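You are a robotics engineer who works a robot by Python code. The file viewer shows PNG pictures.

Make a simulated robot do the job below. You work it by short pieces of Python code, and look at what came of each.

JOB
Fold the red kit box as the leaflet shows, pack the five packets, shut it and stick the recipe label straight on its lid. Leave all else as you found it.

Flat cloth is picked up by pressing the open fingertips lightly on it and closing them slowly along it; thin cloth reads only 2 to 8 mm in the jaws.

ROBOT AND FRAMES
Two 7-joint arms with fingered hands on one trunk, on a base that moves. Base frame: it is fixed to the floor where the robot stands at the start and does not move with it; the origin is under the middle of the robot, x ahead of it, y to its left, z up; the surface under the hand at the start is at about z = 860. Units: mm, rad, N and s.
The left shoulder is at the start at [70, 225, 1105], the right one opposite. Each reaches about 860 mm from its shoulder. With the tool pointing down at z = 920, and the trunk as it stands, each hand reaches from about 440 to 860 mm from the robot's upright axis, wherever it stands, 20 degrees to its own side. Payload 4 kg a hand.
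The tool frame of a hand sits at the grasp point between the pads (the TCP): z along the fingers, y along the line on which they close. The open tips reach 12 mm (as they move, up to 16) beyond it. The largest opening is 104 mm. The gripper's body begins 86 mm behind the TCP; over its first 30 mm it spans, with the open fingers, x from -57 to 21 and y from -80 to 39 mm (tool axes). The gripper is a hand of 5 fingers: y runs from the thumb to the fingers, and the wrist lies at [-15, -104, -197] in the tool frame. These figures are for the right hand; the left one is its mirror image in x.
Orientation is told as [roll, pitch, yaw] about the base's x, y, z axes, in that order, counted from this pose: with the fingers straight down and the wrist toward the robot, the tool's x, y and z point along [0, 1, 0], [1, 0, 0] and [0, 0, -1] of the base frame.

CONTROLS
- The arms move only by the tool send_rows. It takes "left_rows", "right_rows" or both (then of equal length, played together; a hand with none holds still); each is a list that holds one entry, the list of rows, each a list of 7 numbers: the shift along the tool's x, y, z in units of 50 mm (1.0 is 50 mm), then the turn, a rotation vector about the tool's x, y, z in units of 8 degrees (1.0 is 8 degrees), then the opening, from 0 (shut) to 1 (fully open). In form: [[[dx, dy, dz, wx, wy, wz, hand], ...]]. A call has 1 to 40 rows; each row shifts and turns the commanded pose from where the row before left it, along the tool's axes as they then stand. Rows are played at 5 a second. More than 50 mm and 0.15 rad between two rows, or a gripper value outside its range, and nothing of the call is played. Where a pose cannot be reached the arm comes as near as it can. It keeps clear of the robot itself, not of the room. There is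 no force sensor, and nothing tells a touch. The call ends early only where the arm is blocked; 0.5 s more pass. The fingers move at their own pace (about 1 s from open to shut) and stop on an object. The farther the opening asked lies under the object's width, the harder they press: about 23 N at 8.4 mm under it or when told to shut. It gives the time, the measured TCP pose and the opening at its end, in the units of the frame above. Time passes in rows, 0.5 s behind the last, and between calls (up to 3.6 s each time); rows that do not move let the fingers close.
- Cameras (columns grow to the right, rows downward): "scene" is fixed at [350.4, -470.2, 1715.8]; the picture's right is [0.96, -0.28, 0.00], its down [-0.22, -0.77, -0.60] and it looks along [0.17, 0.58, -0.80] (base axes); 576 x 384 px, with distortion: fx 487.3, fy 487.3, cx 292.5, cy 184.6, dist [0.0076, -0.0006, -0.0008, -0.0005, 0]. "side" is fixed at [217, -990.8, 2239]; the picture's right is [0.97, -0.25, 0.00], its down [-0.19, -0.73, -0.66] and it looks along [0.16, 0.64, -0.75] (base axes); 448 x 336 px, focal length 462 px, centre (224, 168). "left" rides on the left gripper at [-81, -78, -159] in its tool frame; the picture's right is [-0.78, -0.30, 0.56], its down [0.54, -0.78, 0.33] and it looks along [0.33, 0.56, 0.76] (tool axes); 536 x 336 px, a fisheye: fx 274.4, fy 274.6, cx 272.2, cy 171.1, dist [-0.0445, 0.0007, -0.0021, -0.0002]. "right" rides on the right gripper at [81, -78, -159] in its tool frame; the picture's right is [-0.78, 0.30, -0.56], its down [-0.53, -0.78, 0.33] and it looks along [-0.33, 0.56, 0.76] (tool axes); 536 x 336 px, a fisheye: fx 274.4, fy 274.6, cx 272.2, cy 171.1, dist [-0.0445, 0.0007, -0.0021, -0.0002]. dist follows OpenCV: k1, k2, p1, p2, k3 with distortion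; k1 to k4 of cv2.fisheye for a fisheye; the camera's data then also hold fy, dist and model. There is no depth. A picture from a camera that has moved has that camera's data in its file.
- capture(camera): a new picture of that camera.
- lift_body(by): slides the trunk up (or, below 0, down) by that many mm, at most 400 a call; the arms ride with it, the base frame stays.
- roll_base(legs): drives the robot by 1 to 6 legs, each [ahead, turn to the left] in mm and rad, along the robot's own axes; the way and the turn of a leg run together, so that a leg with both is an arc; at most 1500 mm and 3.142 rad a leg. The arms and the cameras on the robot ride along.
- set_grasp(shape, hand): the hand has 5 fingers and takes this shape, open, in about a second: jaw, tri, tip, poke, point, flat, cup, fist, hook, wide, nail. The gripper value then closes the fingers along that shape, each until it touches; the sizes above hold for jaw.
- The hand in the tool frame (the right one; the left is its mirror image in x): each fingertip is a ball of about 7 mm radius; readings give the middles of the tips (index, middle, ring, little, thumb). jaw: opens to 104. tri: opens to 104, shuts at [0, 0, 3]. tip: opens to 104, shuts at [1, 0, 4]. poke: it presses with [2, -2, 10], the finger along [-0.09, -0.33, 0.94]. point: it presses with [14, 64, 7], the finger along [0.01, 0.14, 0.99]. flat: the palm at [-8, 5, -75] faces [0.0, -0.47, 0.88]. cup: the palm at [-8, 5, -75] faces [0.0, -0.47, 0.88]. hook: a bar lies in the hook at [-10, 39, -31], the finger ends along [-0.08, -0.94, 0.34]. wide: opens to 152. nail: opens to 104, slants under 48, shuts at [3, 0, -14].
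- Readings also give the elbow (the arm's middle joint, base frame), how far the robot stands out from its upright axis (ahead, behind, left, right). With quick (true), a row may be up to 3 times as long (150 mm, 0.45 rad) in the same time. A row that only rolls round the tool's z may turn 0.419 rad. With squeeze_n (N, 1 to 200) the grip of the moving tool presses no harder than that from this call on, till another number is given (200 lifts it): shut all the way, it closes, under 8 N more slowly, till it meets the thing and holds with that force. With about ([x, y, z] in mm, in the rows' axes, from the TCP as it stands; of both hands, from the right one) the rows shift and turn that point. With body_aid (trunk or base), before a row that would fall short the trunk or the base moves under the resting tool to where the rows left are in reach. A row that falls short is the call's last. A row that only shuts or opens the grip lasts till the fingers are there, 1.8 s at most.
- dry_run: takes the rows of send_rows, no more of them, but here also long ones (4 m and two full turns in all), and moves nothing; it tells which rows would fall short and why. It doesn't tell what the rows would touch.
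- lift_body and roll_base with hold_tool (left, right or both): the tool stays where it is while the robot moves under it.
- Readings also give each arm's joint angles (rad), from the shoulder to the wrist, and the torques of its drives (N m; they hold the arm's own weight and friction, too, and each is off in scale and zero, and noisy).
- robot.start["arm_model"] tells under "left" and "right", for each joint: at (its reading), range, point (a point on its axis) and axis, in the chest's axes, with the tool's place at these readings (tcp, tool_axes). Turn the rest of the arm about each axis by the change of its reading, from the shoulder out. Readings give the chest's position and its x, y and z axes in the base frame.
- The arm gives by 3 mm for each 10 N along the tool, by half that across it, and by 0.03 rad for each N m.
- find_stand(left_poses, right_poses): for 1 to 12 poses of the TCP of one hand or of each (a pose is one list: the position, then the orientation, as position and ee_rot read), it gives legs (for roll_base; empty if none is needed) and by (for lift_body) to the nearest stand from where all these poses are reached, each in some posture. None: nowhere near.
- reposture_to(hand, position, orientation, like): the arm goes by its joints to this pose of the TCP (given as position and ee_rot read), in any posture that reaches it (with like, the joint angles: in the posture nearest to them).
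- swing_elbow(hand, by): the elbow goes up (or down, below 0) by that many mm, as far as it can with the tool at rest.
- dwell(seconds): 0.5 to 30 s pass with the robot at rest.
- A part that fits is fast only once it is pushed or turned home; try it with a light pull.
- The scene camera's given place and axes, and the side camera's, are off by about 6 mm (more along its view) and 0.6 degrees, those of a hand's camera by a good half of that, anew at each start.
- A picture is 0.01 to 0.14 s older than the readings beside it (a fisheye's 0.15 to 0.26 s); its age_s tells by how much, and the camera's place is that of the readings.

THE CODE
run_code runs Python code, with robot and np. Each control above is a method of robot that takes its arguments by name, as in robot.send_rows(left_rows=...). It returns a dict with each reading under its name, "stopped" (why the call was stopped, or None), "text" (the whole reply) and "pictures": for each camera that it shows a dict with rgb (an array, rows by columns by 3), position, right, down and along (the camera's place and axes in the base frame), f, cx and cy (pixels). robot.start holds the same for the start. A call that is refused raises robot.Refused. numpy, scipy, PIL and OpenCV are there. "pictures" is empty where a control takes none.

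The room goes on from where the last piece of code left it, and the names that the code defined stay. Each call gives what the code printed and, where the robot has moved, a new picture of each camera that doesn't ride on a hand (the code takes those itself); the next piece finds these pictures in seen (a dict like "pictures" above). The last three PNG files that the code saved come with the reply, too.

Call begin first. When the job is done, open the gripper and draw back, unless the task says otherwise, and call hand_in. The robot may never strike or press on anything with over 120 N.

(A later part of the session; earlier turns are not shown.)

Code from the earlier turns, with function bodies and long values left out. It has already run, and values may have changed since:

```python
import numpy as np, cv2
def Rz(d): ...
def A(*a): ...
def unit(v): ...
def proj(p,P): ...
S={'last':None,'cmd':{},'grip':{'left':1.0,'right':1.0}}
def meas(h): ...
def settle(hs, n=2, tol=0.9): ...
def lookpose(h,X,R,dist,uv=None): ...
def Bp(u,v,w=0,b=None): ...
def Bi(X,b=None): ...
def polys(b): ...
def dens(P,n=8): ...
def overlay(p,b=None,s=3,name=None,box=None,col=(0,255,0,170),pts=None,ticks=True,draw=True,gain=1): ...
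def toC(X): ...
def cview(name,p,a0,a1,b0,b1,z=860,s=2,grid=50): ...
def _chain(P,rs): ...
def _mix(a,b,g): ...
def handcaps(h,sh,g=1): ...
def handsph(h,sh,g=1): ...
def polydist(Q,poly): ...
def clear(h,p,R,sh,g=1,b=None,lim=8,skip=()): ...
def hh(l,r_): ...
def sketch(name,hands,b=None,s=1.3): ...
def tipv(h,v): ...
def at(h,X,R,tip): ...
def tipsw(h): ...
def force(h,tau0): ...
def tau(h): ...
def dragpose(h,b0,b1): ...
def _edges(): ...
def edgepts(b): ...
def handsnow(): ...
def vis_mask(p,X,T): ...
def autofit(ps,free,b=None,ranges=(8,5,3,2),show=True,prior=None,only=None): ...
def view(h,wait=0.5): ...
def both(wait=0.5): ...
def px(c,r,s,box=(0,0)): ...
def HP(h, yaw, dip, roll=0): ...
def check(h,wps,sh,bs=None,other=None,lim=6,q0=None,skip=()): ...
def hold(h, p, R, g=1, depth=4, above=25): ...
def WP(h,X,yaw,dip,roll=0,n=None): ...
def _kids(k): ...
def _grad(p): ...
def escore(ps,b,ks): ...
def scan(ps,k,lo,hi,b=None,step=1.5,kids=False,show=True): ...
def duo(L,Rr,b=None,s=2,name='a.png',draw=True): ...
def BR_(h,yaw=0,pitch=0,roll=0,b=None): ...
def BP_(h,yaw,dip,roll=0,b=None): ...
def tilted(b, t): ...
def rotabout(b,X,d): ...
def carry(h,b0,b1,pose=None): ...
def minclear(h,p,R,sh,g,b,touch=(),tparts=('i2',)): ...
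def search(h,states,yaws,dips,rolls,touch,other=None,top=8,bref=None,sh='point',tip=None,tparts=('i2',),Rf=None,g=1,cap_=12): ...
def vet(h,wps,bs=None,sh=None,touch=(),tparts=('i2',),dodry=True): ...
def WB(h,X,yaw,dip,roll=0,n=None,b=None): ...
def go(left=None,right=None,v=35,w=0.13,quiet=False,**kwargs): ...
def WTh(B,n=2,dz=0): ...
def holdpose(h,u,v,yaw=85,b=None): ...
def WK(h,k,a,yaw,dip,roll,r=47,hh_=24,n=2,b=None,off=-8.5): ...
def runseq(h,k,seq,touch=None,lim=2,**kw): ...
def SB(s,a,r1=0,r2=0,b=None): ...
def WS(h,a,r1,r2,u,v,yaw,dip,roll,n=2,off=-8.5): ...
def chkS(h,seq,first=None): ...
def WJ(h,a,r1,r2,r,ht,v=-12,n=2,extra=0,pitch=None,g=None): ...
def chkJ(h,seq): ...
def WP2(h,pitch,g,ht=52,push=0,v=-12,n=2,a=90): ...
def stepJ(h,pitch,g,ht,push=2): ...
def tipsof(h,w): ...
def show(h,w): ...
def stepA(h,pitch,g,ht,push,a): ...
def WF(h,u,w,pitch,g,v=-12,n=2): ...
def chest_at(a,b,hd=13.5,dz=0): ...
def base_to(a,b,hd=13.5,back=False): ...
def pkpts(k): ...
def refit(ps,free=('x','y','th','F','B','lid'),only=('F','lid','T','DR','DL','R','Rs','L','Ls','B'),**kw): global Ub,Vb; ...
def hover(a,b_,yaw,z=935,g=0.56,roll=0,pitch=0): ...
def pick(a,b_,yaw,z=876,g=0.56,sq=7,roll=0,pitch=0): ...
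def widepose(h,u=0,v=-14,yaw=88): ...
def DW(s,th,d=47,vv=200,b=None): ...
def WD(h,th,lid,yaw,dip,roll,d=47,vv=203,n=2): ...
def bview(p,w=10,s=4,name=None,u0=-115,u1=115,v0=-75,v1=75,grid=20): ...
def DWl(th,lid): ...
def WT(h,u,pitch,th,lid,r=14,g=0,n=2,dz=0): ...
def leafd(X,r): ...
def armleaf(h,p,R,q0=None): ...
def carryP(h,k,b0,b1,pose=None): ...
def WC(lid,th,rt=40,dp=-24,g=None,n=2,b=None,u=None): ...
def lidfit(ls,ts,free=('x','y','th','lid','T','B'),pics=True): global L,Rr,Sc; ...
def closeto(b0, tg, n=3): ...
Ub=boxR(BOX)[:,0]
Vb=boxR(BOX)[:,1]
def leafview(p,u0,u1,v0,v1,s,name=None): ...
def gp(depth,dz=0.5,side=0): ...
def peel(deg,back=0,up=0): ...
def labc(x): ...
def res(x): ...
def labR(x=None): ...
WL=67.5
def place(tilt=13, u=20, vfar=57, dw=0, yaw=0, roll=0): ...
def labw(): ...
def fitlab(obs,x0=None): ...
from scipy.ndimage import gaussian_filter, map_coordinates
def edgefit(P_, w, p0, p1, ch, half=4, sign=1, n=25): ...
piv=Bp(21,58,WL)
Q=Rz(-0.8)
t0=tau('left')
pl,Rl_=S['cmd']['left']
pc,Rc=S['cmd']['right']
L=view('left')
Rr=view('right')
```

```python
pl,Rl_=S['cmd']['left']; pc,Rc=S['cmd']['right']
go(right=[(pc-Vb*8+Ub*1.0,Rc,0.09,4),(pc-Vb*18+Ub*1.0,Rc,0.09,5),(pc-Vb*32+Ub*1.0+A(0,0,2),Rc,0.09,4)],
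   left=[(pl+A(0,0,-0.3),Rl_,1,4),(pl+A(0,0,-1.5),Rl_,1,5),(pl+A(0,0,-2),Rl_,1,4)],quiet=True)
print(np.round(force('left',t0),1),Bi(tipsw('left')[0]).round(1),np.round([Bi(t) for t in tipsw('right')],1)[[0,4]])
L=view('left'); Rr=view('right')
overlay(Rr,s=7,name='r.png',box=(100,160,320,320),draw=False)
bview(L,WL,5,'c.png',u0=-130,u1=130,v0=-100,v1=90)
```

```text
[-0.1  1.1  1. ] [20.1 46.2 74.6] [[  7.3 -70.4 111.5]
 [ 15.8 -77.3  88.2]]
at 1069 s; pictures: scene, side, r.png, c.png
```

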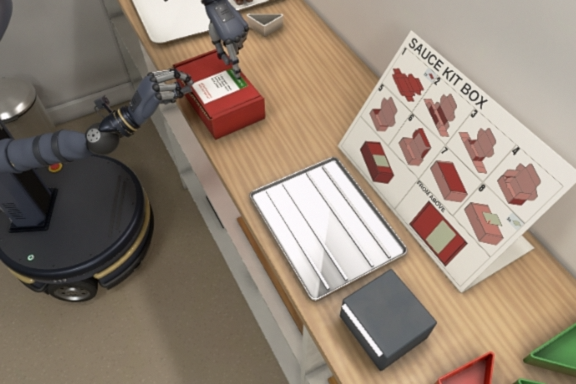

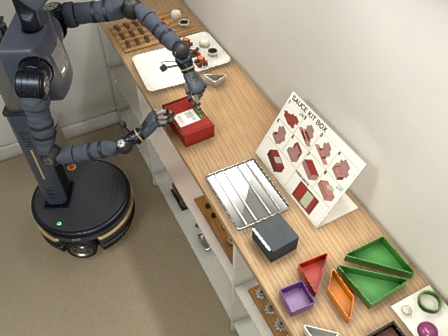

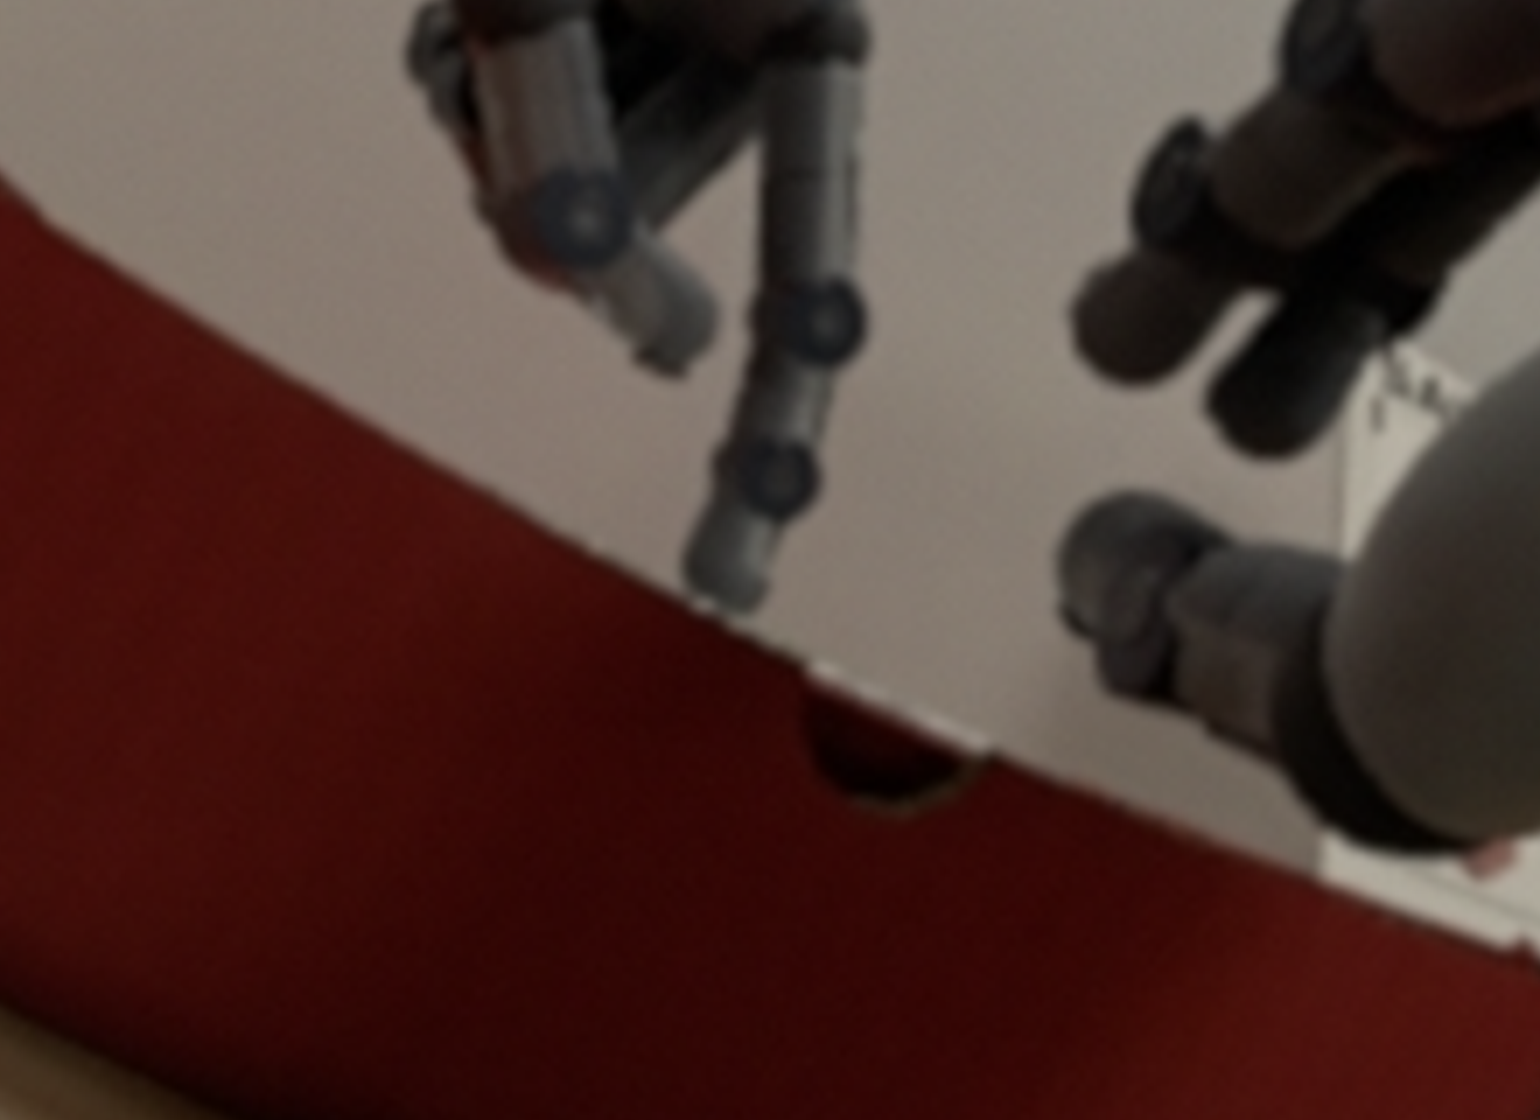

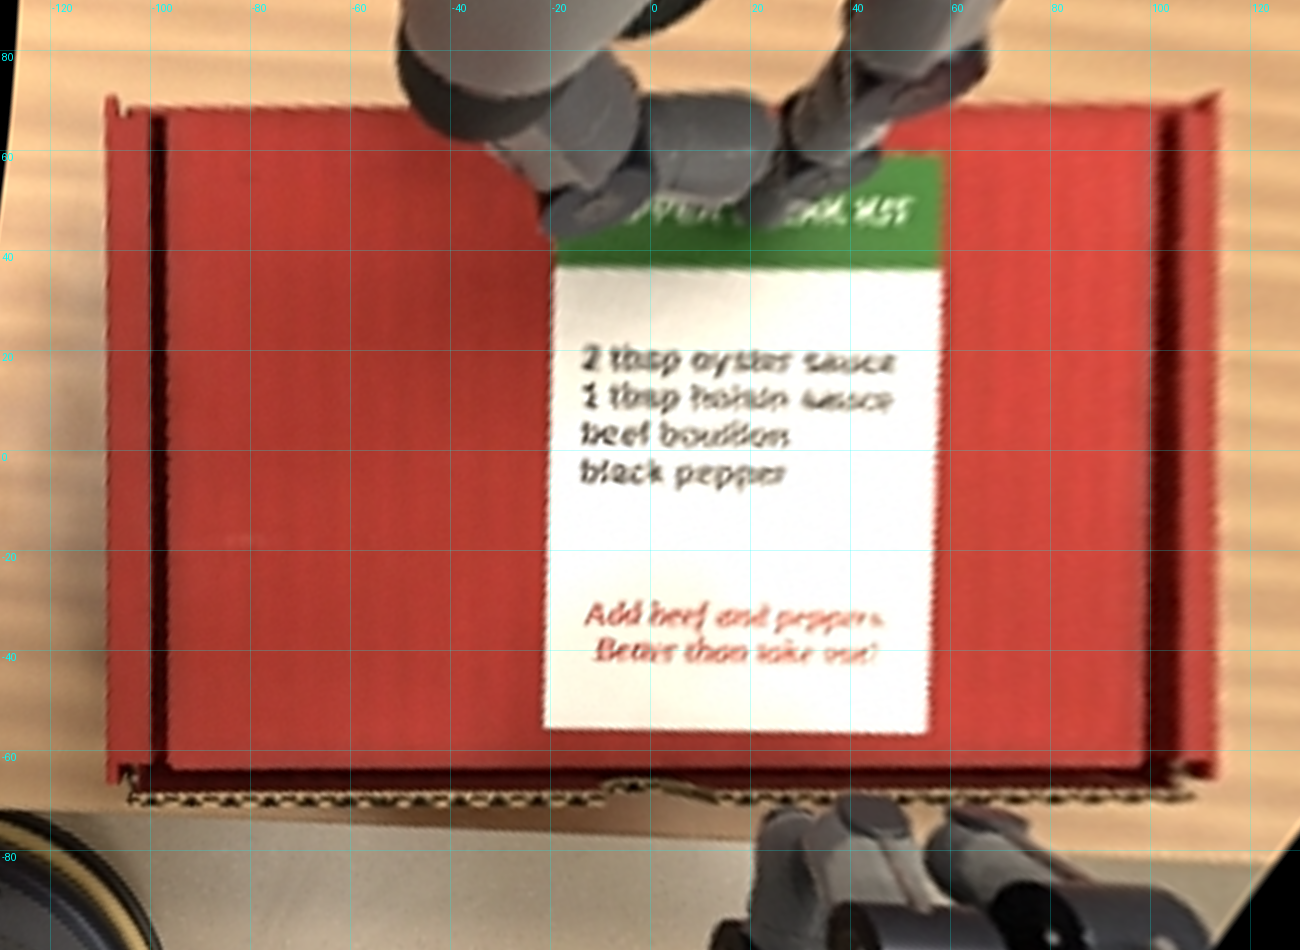

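```python
pl,Rl_=S['cmd']['left']; pc,Rc=S['cmd']['right']
go(left=(pl+A(0,0,20),Rl_,1),right=(pc-Vb*25+A(0,0,15),Rc,0.09),v=10,quiet=True)
R=BR_('left',75,-12,0); p=lookpose('left',Bp(10,0,WL),R,250)
w=[(p,R,1)]; wr=[(pc-Vb*50+Ub*50+A(0,0,45),Rc,0.09)]
print(vet('left',w),vet('right',wr))
go(left=w,right=wr,quiet=True)
L=view('left')
def labmeas(L,w=WL):
    o={}
    o['header']=edgefit(L,w,(-14,36.5),(53,36),(1,0,1),sign=-1)
    o['near']=edgefit(L,w,(-16,-56),(50,-56.5),(0,1,1),sign=1)
    o['lab left']=edgefit(L,w,(-21.3,-50),(-19.3,30),(0,1,1),half=5,sign=-1)
    o['lab right']=edgefit(L,w,(55.5,-50),(58,30),(0,1,1),half=5,sign=1)
    o['lid front']=edgefit(L,w,(-90,-64),(90,-64),(1,0,0),half=3,sign=1)
    o['lid back']=edgefit(L,w,(-90,67),(90,67),(0,1,0),sign=1)
    o['lid left']=edgefit(L,w,(-97,-55),(-97,55),(1,0,0),half=3,sign=-1)
    o['lid right']=edgefit(L,w,(98.5,-55),(100,55),(1,0,0),half=3.5,sign=1)
    for k,v in o.items(): print(k,v)
labmeas(L)
bview(L,WL,6,'c.png',u0=-130,u1=130,v0=-90,v1=90)
```

```text
vet left min (26.7, 'lid:i2', 0) of 3 hands 118.1
vet right min (47.4, 'F:t2', 0) of 5 hands 117.5
26.7 47.4
header (-0.78, array([19.5, 34.3]), 0.08)
near (-0.74, array([ 17. , -57.6]), 0.06)
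lab left (88.95, array([-20.4, -10. ]), 0.06)
lab right (88.32, array([ 56.6, -10. ]), 0.1)
lid front (0.14, array([  0. , -64.9]), 0.09)
lid back (0.06, array([ 0. , 66.9]), 0.13)
lid left (90.23, array([-96.3,  -0. ]), 0.11)
lid right (89.08, array([99.9, -0. ]), 0.14)
at 1071 s; pictures: scene, side, c.png
```

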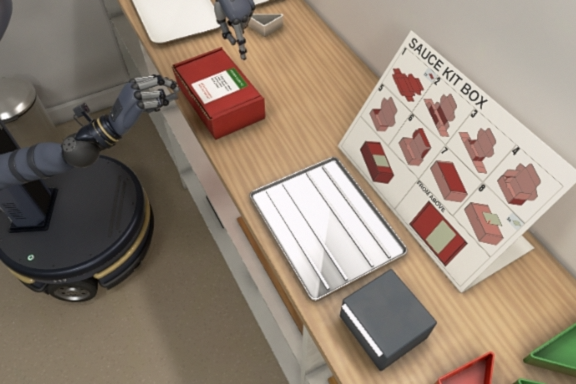

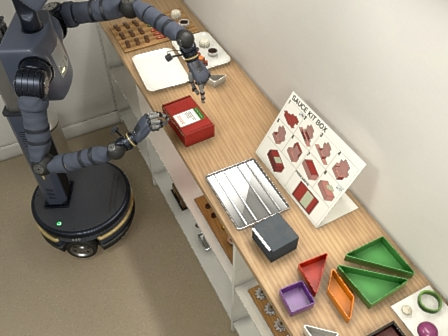

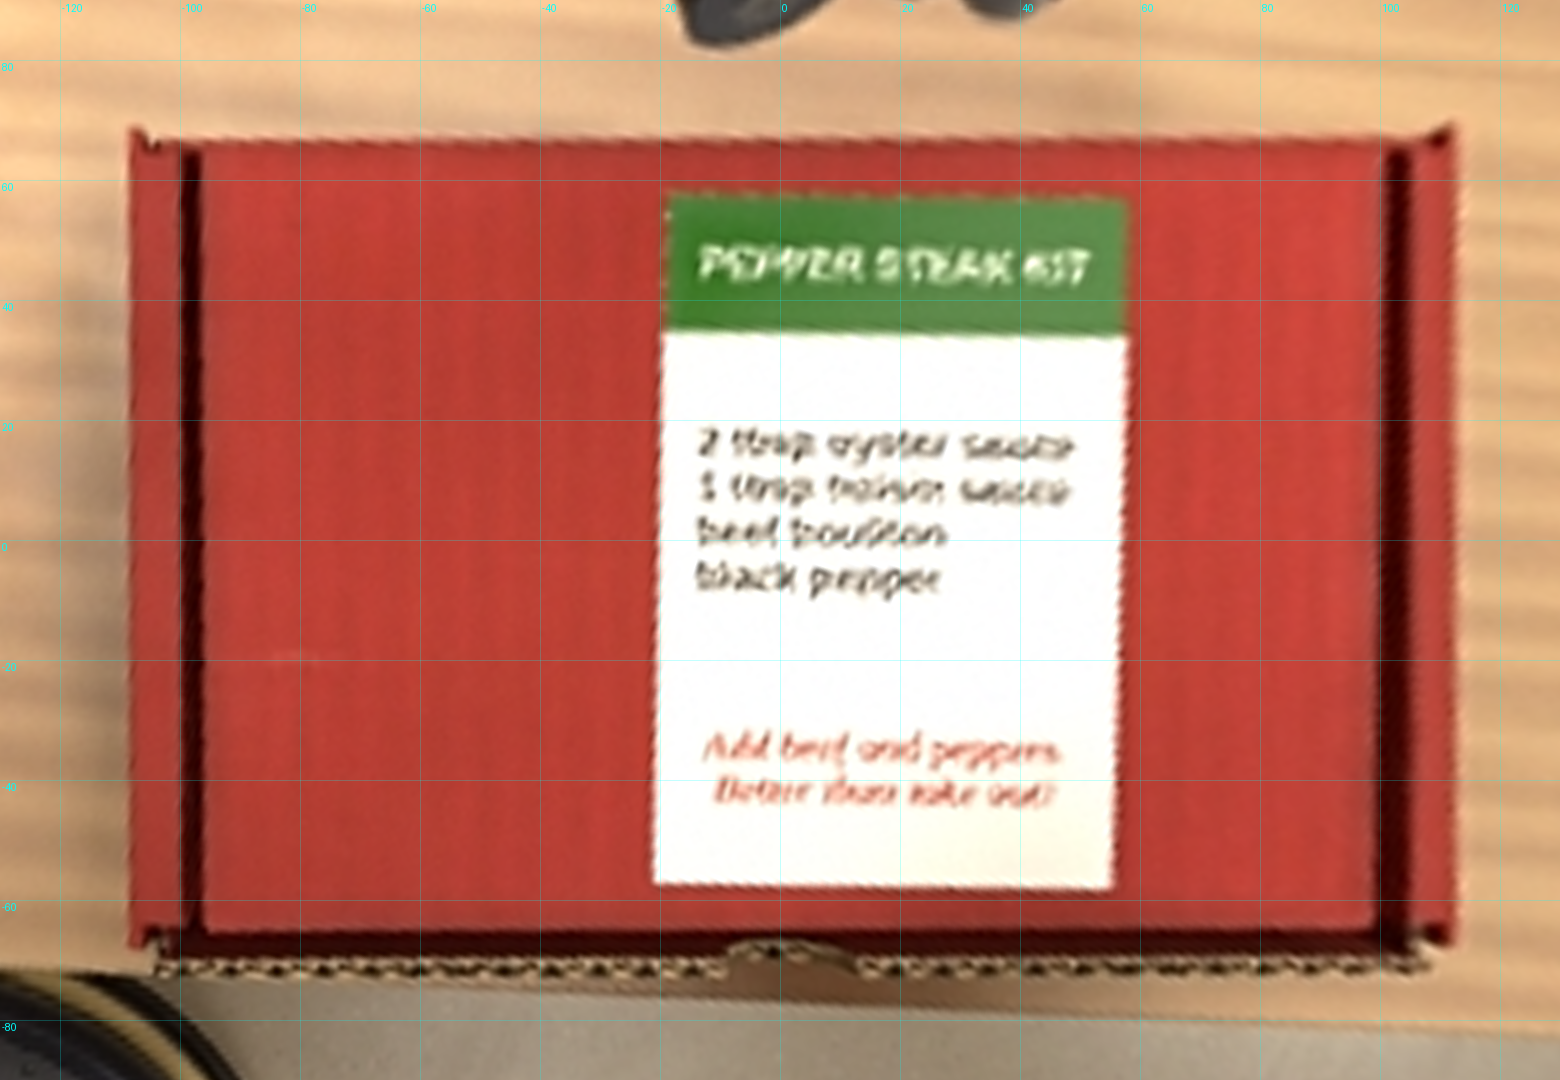

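```python
def press(u,v,F=7,wmin=66,hold=5):
    W=lambda w,n=None: WB('left',Bp(u,v,w),80,70,0,n)
    go(left=[W(90)],v=25,quiet=True); go(left=[W(81,2)],quiet=True); t0=tau('left'); log=[]
    w=75.5
    while w>=wmin:
        go(left=[W(w,2)],quiet=True); f=force('left',t0); log.append((w,round(float(Bi(tipsw('left')[0])[2]),1),round(float(f[2]),1)))
        if f[2]>=F: break
        w-=1.5
    else: w+=1.5
    go(left=[W(w,hold)],quiet=True)
    print((u,v),log,np.round(force('left',t0),1),Bi(tipsw('left')[0]).round(1))
    P_=view('right',0) if False else view('right')
    go(left=[W(90)],v=12,quiet=True)
    return P_
Pa=press(19,46,8)
Pb=press(18,0,7)
L=view('left')
overlay(Pa,s=5,name='l.png',box=(20,160,320,336),draw=False); overlay(Pb,s=5,name='r.png',box=(20,160,320,336),draw=False)
bview(L,WL,5,'c.png',u0=-130,u1=130,v0=-90,v1=90)
```

```text
(19, 46) [(75.5, 74.7, 0.9), (74.0, 75.4, 0.2), (72.5, 73.5, 3.1), (71.0, 73.2, 4.6), (69.5, 75.2, 6.4), (68.0, 74.9, 6.5), (66.5, 74.0, 9.3)] [ 0.2 -0.2  8.5] [16.1 46.8 73.9]
(18, 0) [(75.5, 75.2, -0.3), (74.0, 74.1, 0.6), (72.5, 74.3, 0.5), (71.0, 73.0, 1.8), (69.5, 72.9, 3.5), (68.0, 71.1, 6.0), (66.5, 71.1, 6.6)] [-0.3  2.4  6.9] [16.   0.9 71.7]
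at 1091 s; pictures: scene, side, l.png, r.png, c.png
```

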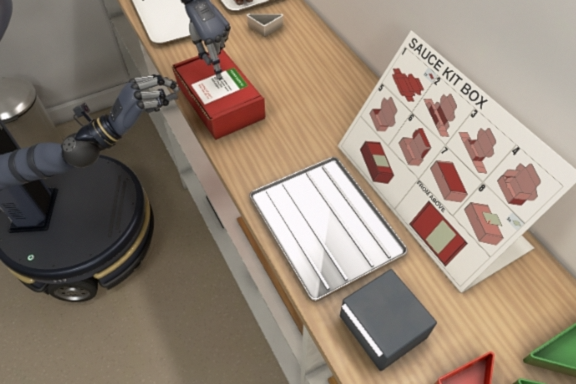

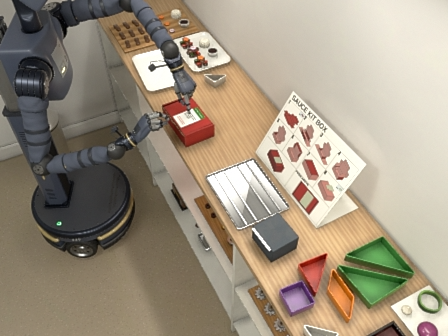

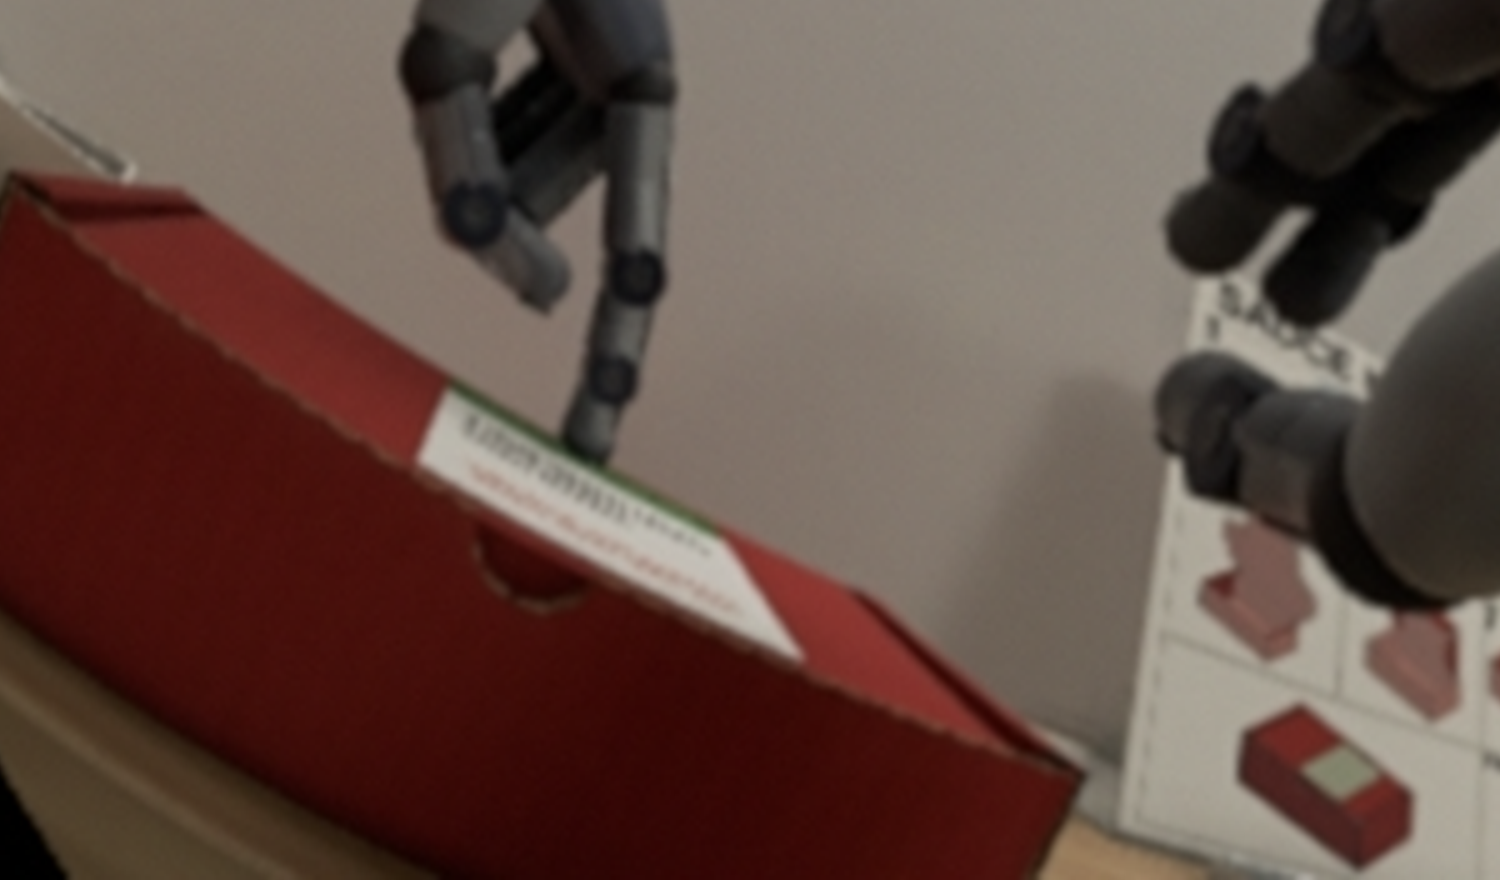

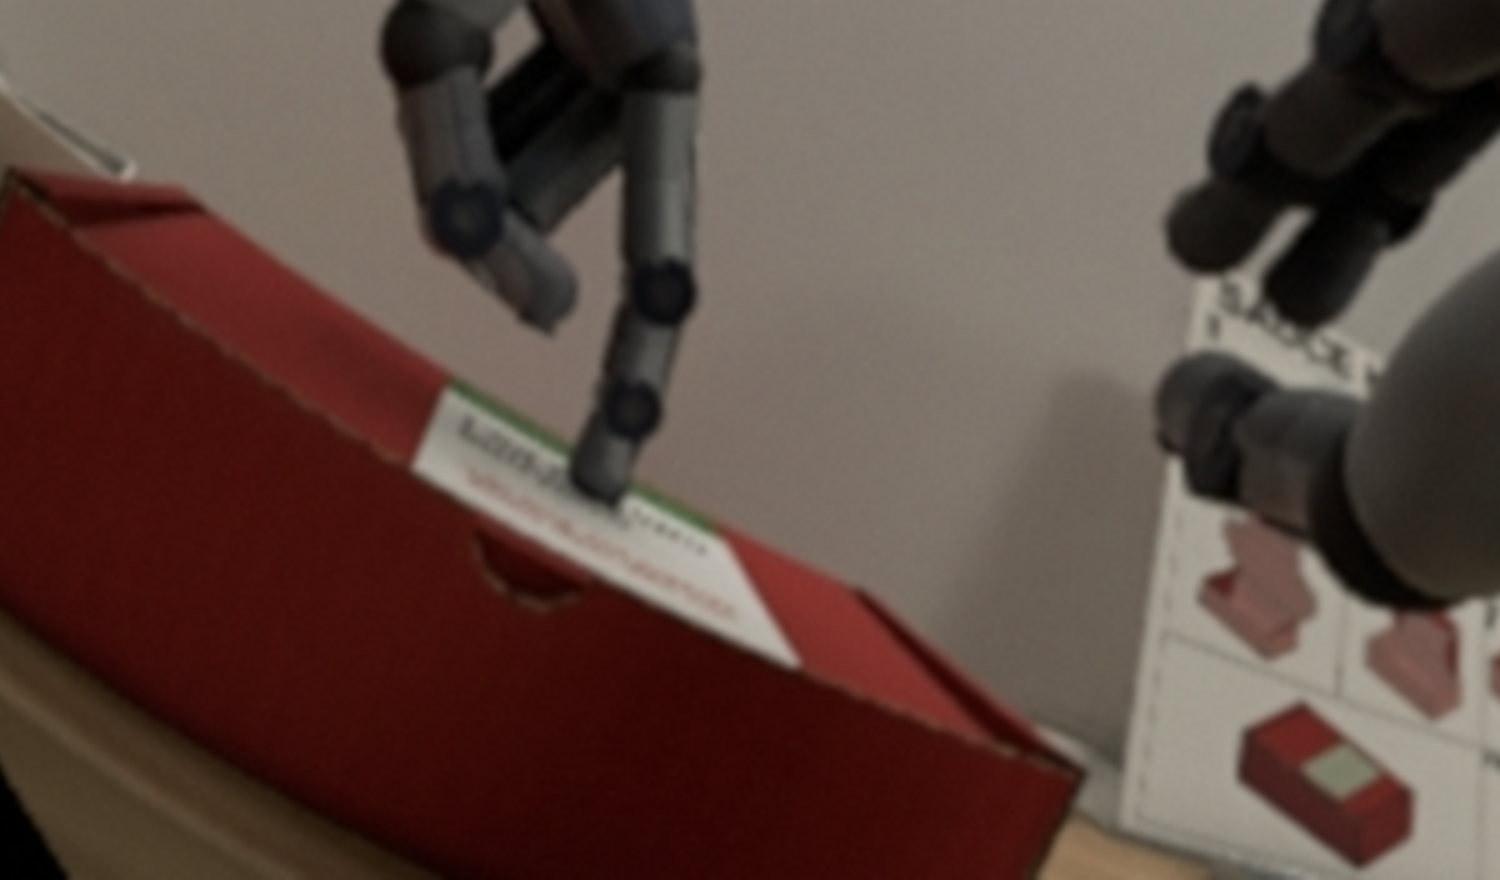

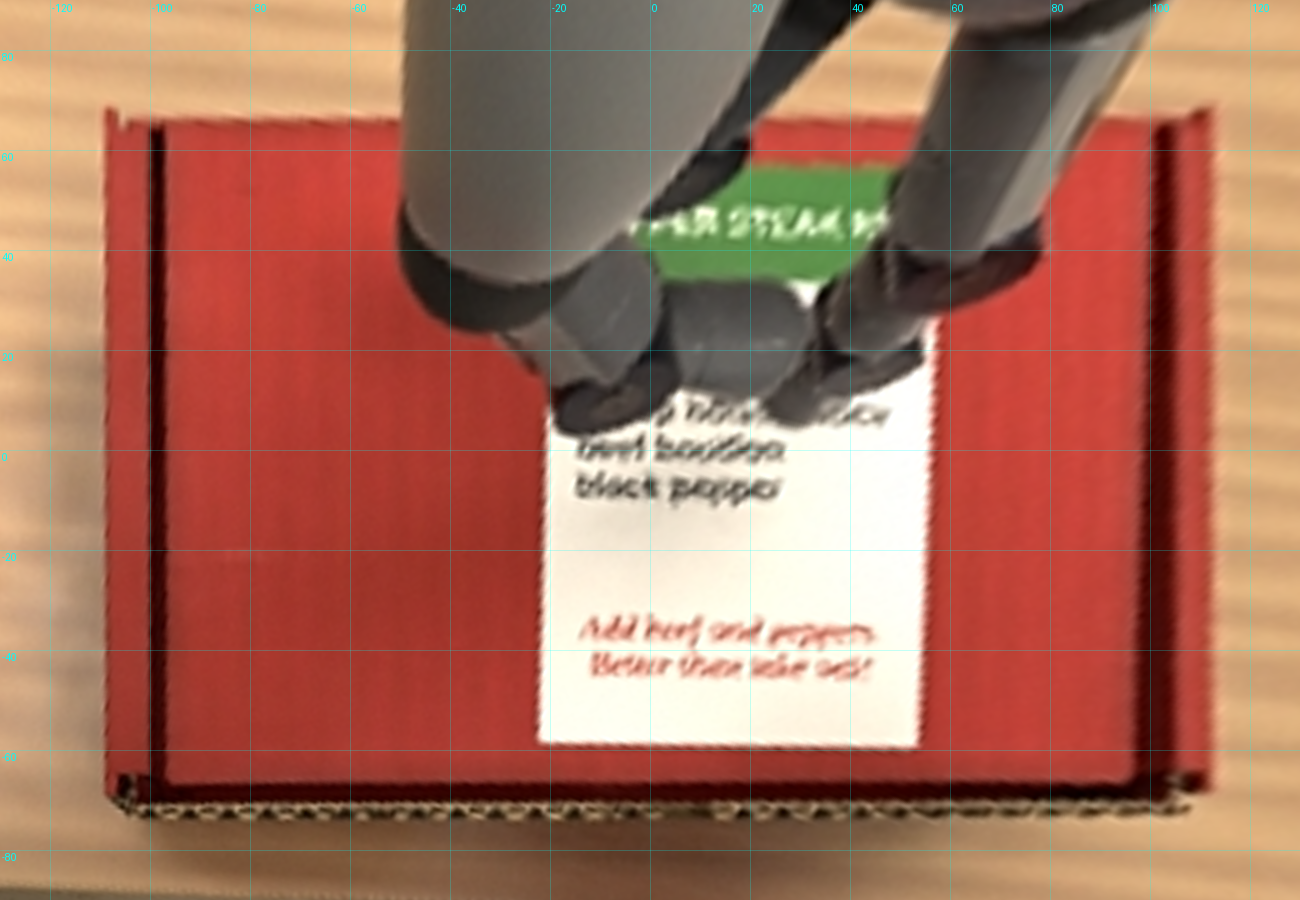

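```python
for (u,v) in [(17,-42),(-9,-45),(43,-45),(45,0),(46,46),(-7,46),(-8,0)]:
    press(u,v,6,wmin=63.5 if v<-20 else 66,hold=3)
R=BR_('left',75,-12,0); p=lookpose('left',Bp(10,0,WL),R,250)
go(left=[(S['cmd']['left'][0]+A(0,0,25),S['cmd']['left'][1],1),(p,R,1)],quiet=True)
L=view('left'); labmeas(L)
bview(L,WL,6,'c.png',u0=-130,u1=130,v0=-90,v1=90)
```

```text
(17, -42) [(75.5, 76.9, 0.8), (74.0, 74.3, 0.7), (72.5, 73.4, 1.7), (71.0, 72.4, 1.2), (69.5, 71.2, 1.1), (68.0, 69.6, 1.0), (66.5, 70.2, 5.5), (65.0, 69.3, 7.5)] [0.6 0.1 5.8] [ 17.3 -41.4  69.5]
(-9, -45) [(75.5, 78.0, 2.4), (74.0, 74.8, 1.6), (72.5, 73.3, 1.1), (71.0, 73.2, 3.7), (69.5, 71.1, 1.6), (68.0, 70.8, 3.1), (66.5, 69.8, 3.5), (65.0, 69.5, 5.6), (63.5, 70.7, 8.6)] [ 0.5 -0.4  6.9] [ -8.6 -44.4  70.7]
(43, -45) [(75.5, 77.6, -0.1), (74.0, 76.0, -1.1), (72.5, 73.1, -0.5), (71.0, 73.6, -2.1), (69.5, 72.1, -1.7), (68.0, 70.7, 0.0), (66.5, 70.4, 0.3), (65.0, 70.7, 3.8), (63.5, 71.3, 4.3)] [ 0.2 -2.8  2.6] [ 43.4 -44.2  71.2]
(45, 0) [(75.5, 78.5, 1.5), (74.0, 76.1, 2.1), (72.5, 73.6, 2.0), (71.0, 72.7, 0.2), (69.5, 72.9, 1.4), (68.0, 71.5, 1.6), (66.5, 72.1, 3.1)] [-0.1  2.7  4.1] [45.9  1.6 72.5]
(46, 46) [(75.5, 77.5, -0.1), (74.0, 77.0, 0.4), (72.5, 74.9, 0.4), (71.0, 73.9, 0.5), (69.5, 73.8, 3.0), (68.0, 73.2, 3.3), (66.5, 73.6, 5.3)] [ 1.2 -1.7  3.8] [49.5 47.1 73.3]
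(-7, 46) [(75.5, 80.7, 0.1), (74.0, 78.5, 0.5), (72.5, 76.7, 0.2), (71.0, 73.7, 0.3), (69.5, 74.0, 1.9), (68.0, 73.6, 1.8), (66.5, 73.8, 4.2)] [-0.8  1.5  4.4] [-5.5 47.1 73. ]
(-8, 0) [(75.5, 80.9, 0.8), (74.0, 79.1, 0.5), (72.5, 76.2, -1.0), (71.0, 76.3, 1.7), (69.5, 75.7, 1.6), (68.0, 71.8, 1.7), (66.5, 70.9, 0.7)] [-0.1  1.5  1.1] [-6.4  2.9 70.6]
header (-0.8, array([19.5, 34.6]), 0.1)
near (-0.83, array([ 17., -57.]), 0.06)
lab left (88.82, array([-19.3, -10. ]), 0.09)
lab right (87.89, array([ 57.3, -10. ]), 0.09)
lid front (0.11, array([  0. , -64.2]), 0.07)
lid back (0.13, array([ 0. , 67.5]), 0.18)
lid left (90.35, array([-95.1,  -0. ]), 0.13)
lid right (88.57, array([100.7,  -0. ]), 0.14)
at 1156 s; pictures: scene, side, c.png
```

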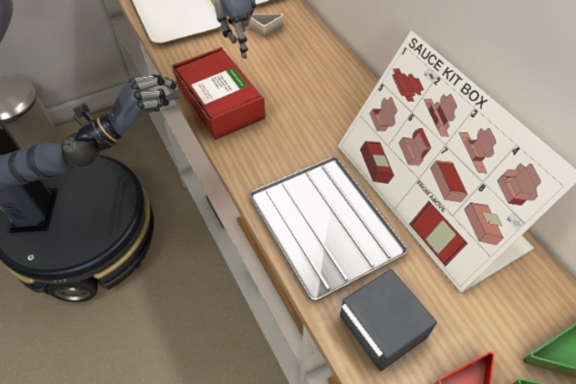

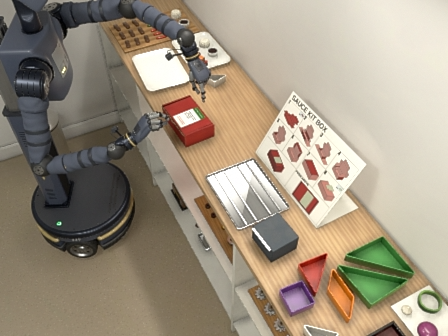

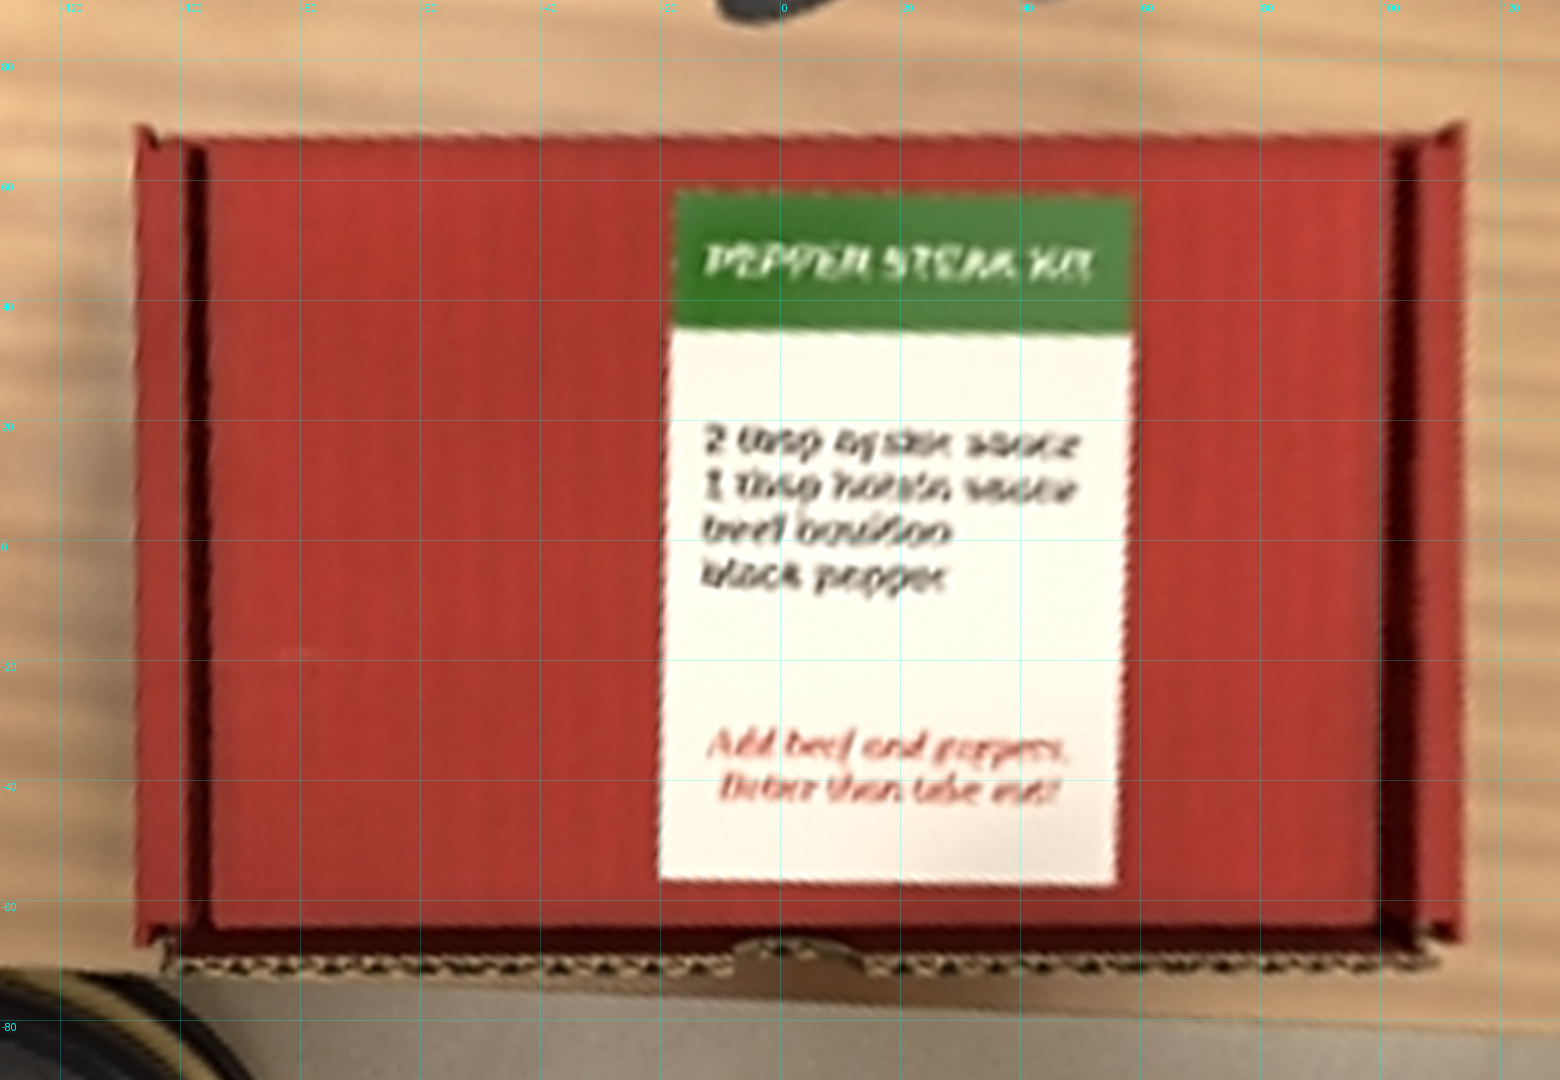

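```python
W=lambda u,v,w,n=None: WB('left',Bp(u,v,w),80,70,0,n)
go(left=[W(14,3,92)],v=25,quiet=True); go(left=[W(14,3,80,2)],quiet=True); settle(['left']); t0=tau('left')
pl,Rl_=S['cmd']['left']; w0=Bi(tipsw('left')[0])[2]; print(w0)
dz=71.3-w0-2.5
go(left=(pl+A(0,0,dz),Rl_,1,4),quiet=True); print(np.round(force('left',t0),1),Bi(tipsw('left')[0]).round(1))
for du in(5,10,14):
    go(left=(pl+A(0,0,dz)+Ub*du,Rl_,1,3),quiet=True); f=force('left',t0); print(du,np.round([f[:3]@Ub,f[:3]@Vb,f[2]],1),Bi(tipsw('left')[0]).round(1))
go(left=(pl+A(0,0,20)+Ub*12,Rl_,1),v=12,quiet=True)
R=BR_('left',75,-12,0); p=lookpose('left',Bp(10,0,WL),R,250)
go(left=[(S['cmd']['left'][0]+A(0,0,20),S['cmd']['left'][1],1),(p,R,1)],quiet=True)
L=view('left')
bview(L,WL,6,'c.png',u0=-130,u1=130,v0=-90,v1=90)
labmeas(L)
```

```text
80.30404370449104
[-0.5  0.7  5.3] [12.   2.5 73.9]
5 [-2.5  0.1  4.9] [16.9  2.5 72.6]
10 [-2.7  0.1  5.5] [22.4  4.5 71.9]
14 [-3.2 -0.3  6.9] [28.1  4.1 71.4]
header (-0.76, array([19.5, 34.7]), 0.06)
near (-0.63, array([ 17. , -57.1]), 0.04)
lab left (88.88, array([-20.3, -10. ]), 0.08)
lab right (87.86, array([ 56.6, -10. ]), 0.07)
lid front (0.2, array([  0. , -64.3]), 0.08)
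lid back (0.08, array([ 0. , 67.4]), 0.16)
lid left (90.41, array([-96.,  -0.]), 0.1)
lid right (88.59, array([99.7, -0. ]), 0.14)
at 1166 s; pictures: scene, side, c.png
```

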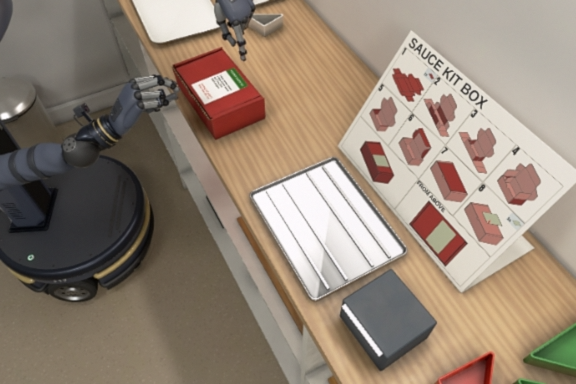

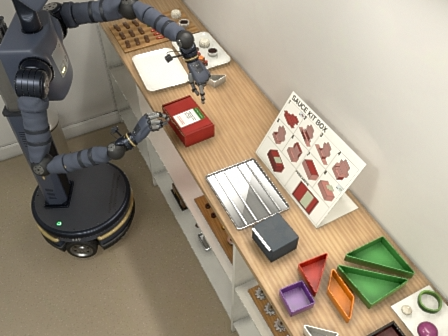

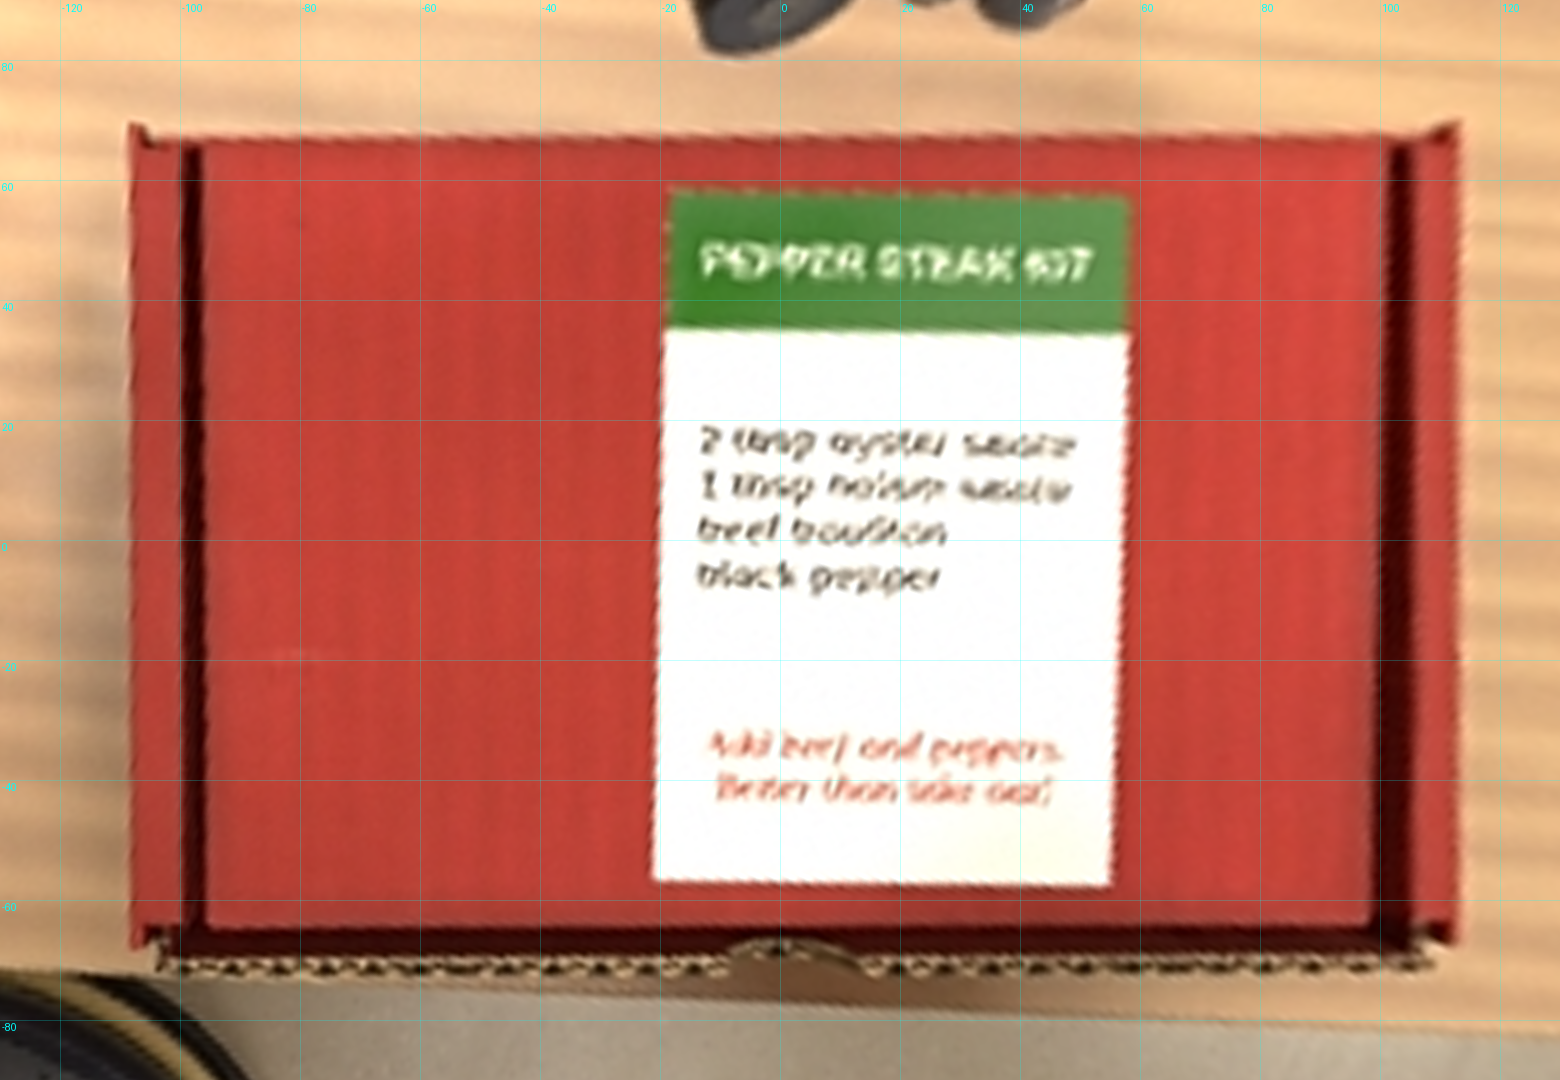

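```python
def stroke(v,u0,u1,over=5):
    wc=71.7+v*0.047
    go(left=[W(u0,v,90)],v=25,quiet=True); go(left=[W(u0,v,81,2)],quiet=True); settle(['left']); t0=tau('left')
    pl,Rl_=S['cmd']['left']; dz=wc-Bi(tipsw('left')[0])[2]-over; log=[]
    go(left=(pl+A(0,0,dz),Rl_,1,5),quiet=True)
    for k in(0,0.33,0.66,1):
        if k: go(left=(pl+A(0,0,dz)+Ub*(u1-u0)*k,Rl_,1,4),quiet=True)
        f=force('left',t0); log.append((round(float(f[:3]@Ub),1),round(float(f[2]),1)))
        if f[2]>14: dz+=2
    print(v,log,Bi(tipsw('left')[0]).round(1))
    go(left=(pl+Ub*(u1-u0)+A(0,0,10),Rl_,1),v=10,quiet=True)
stroke(46,-10,50,6); stroke(23,48,-12,6); stroke(0,-11,49,6)
R=BR_('left',75,-12,0); p=lookpose('left',Bp(10,0,WL),R,250)
go(left=[(S['cmd']['left'][0]+A(0,0,20),S['cmd']['left'][1],1),(p,R,1)],quiet=True)
L=view('left')
bview(L,WL,5,'c.png',u0=-130,u1=130,v0=-90,v1=90)
```

```text
46 [(-0.4, 6.7), (-2.9, 8.5), (-1.2, 7.1), (0.7, 6.2)] [49.  46.5 75.3]
23 [(0.2, 6.7), (4.5, 4.1), (4.8, 6.1), (3.7, 6.7)] [-9.8 22.4 71.9]
0 [(0.7, 7.1), (-1.5, 8.2), (2.2, 5.4), (1.9, 6.4)] [47.   0.3 72.1]
at 1194 s; pictures: scene, side, c.png
```

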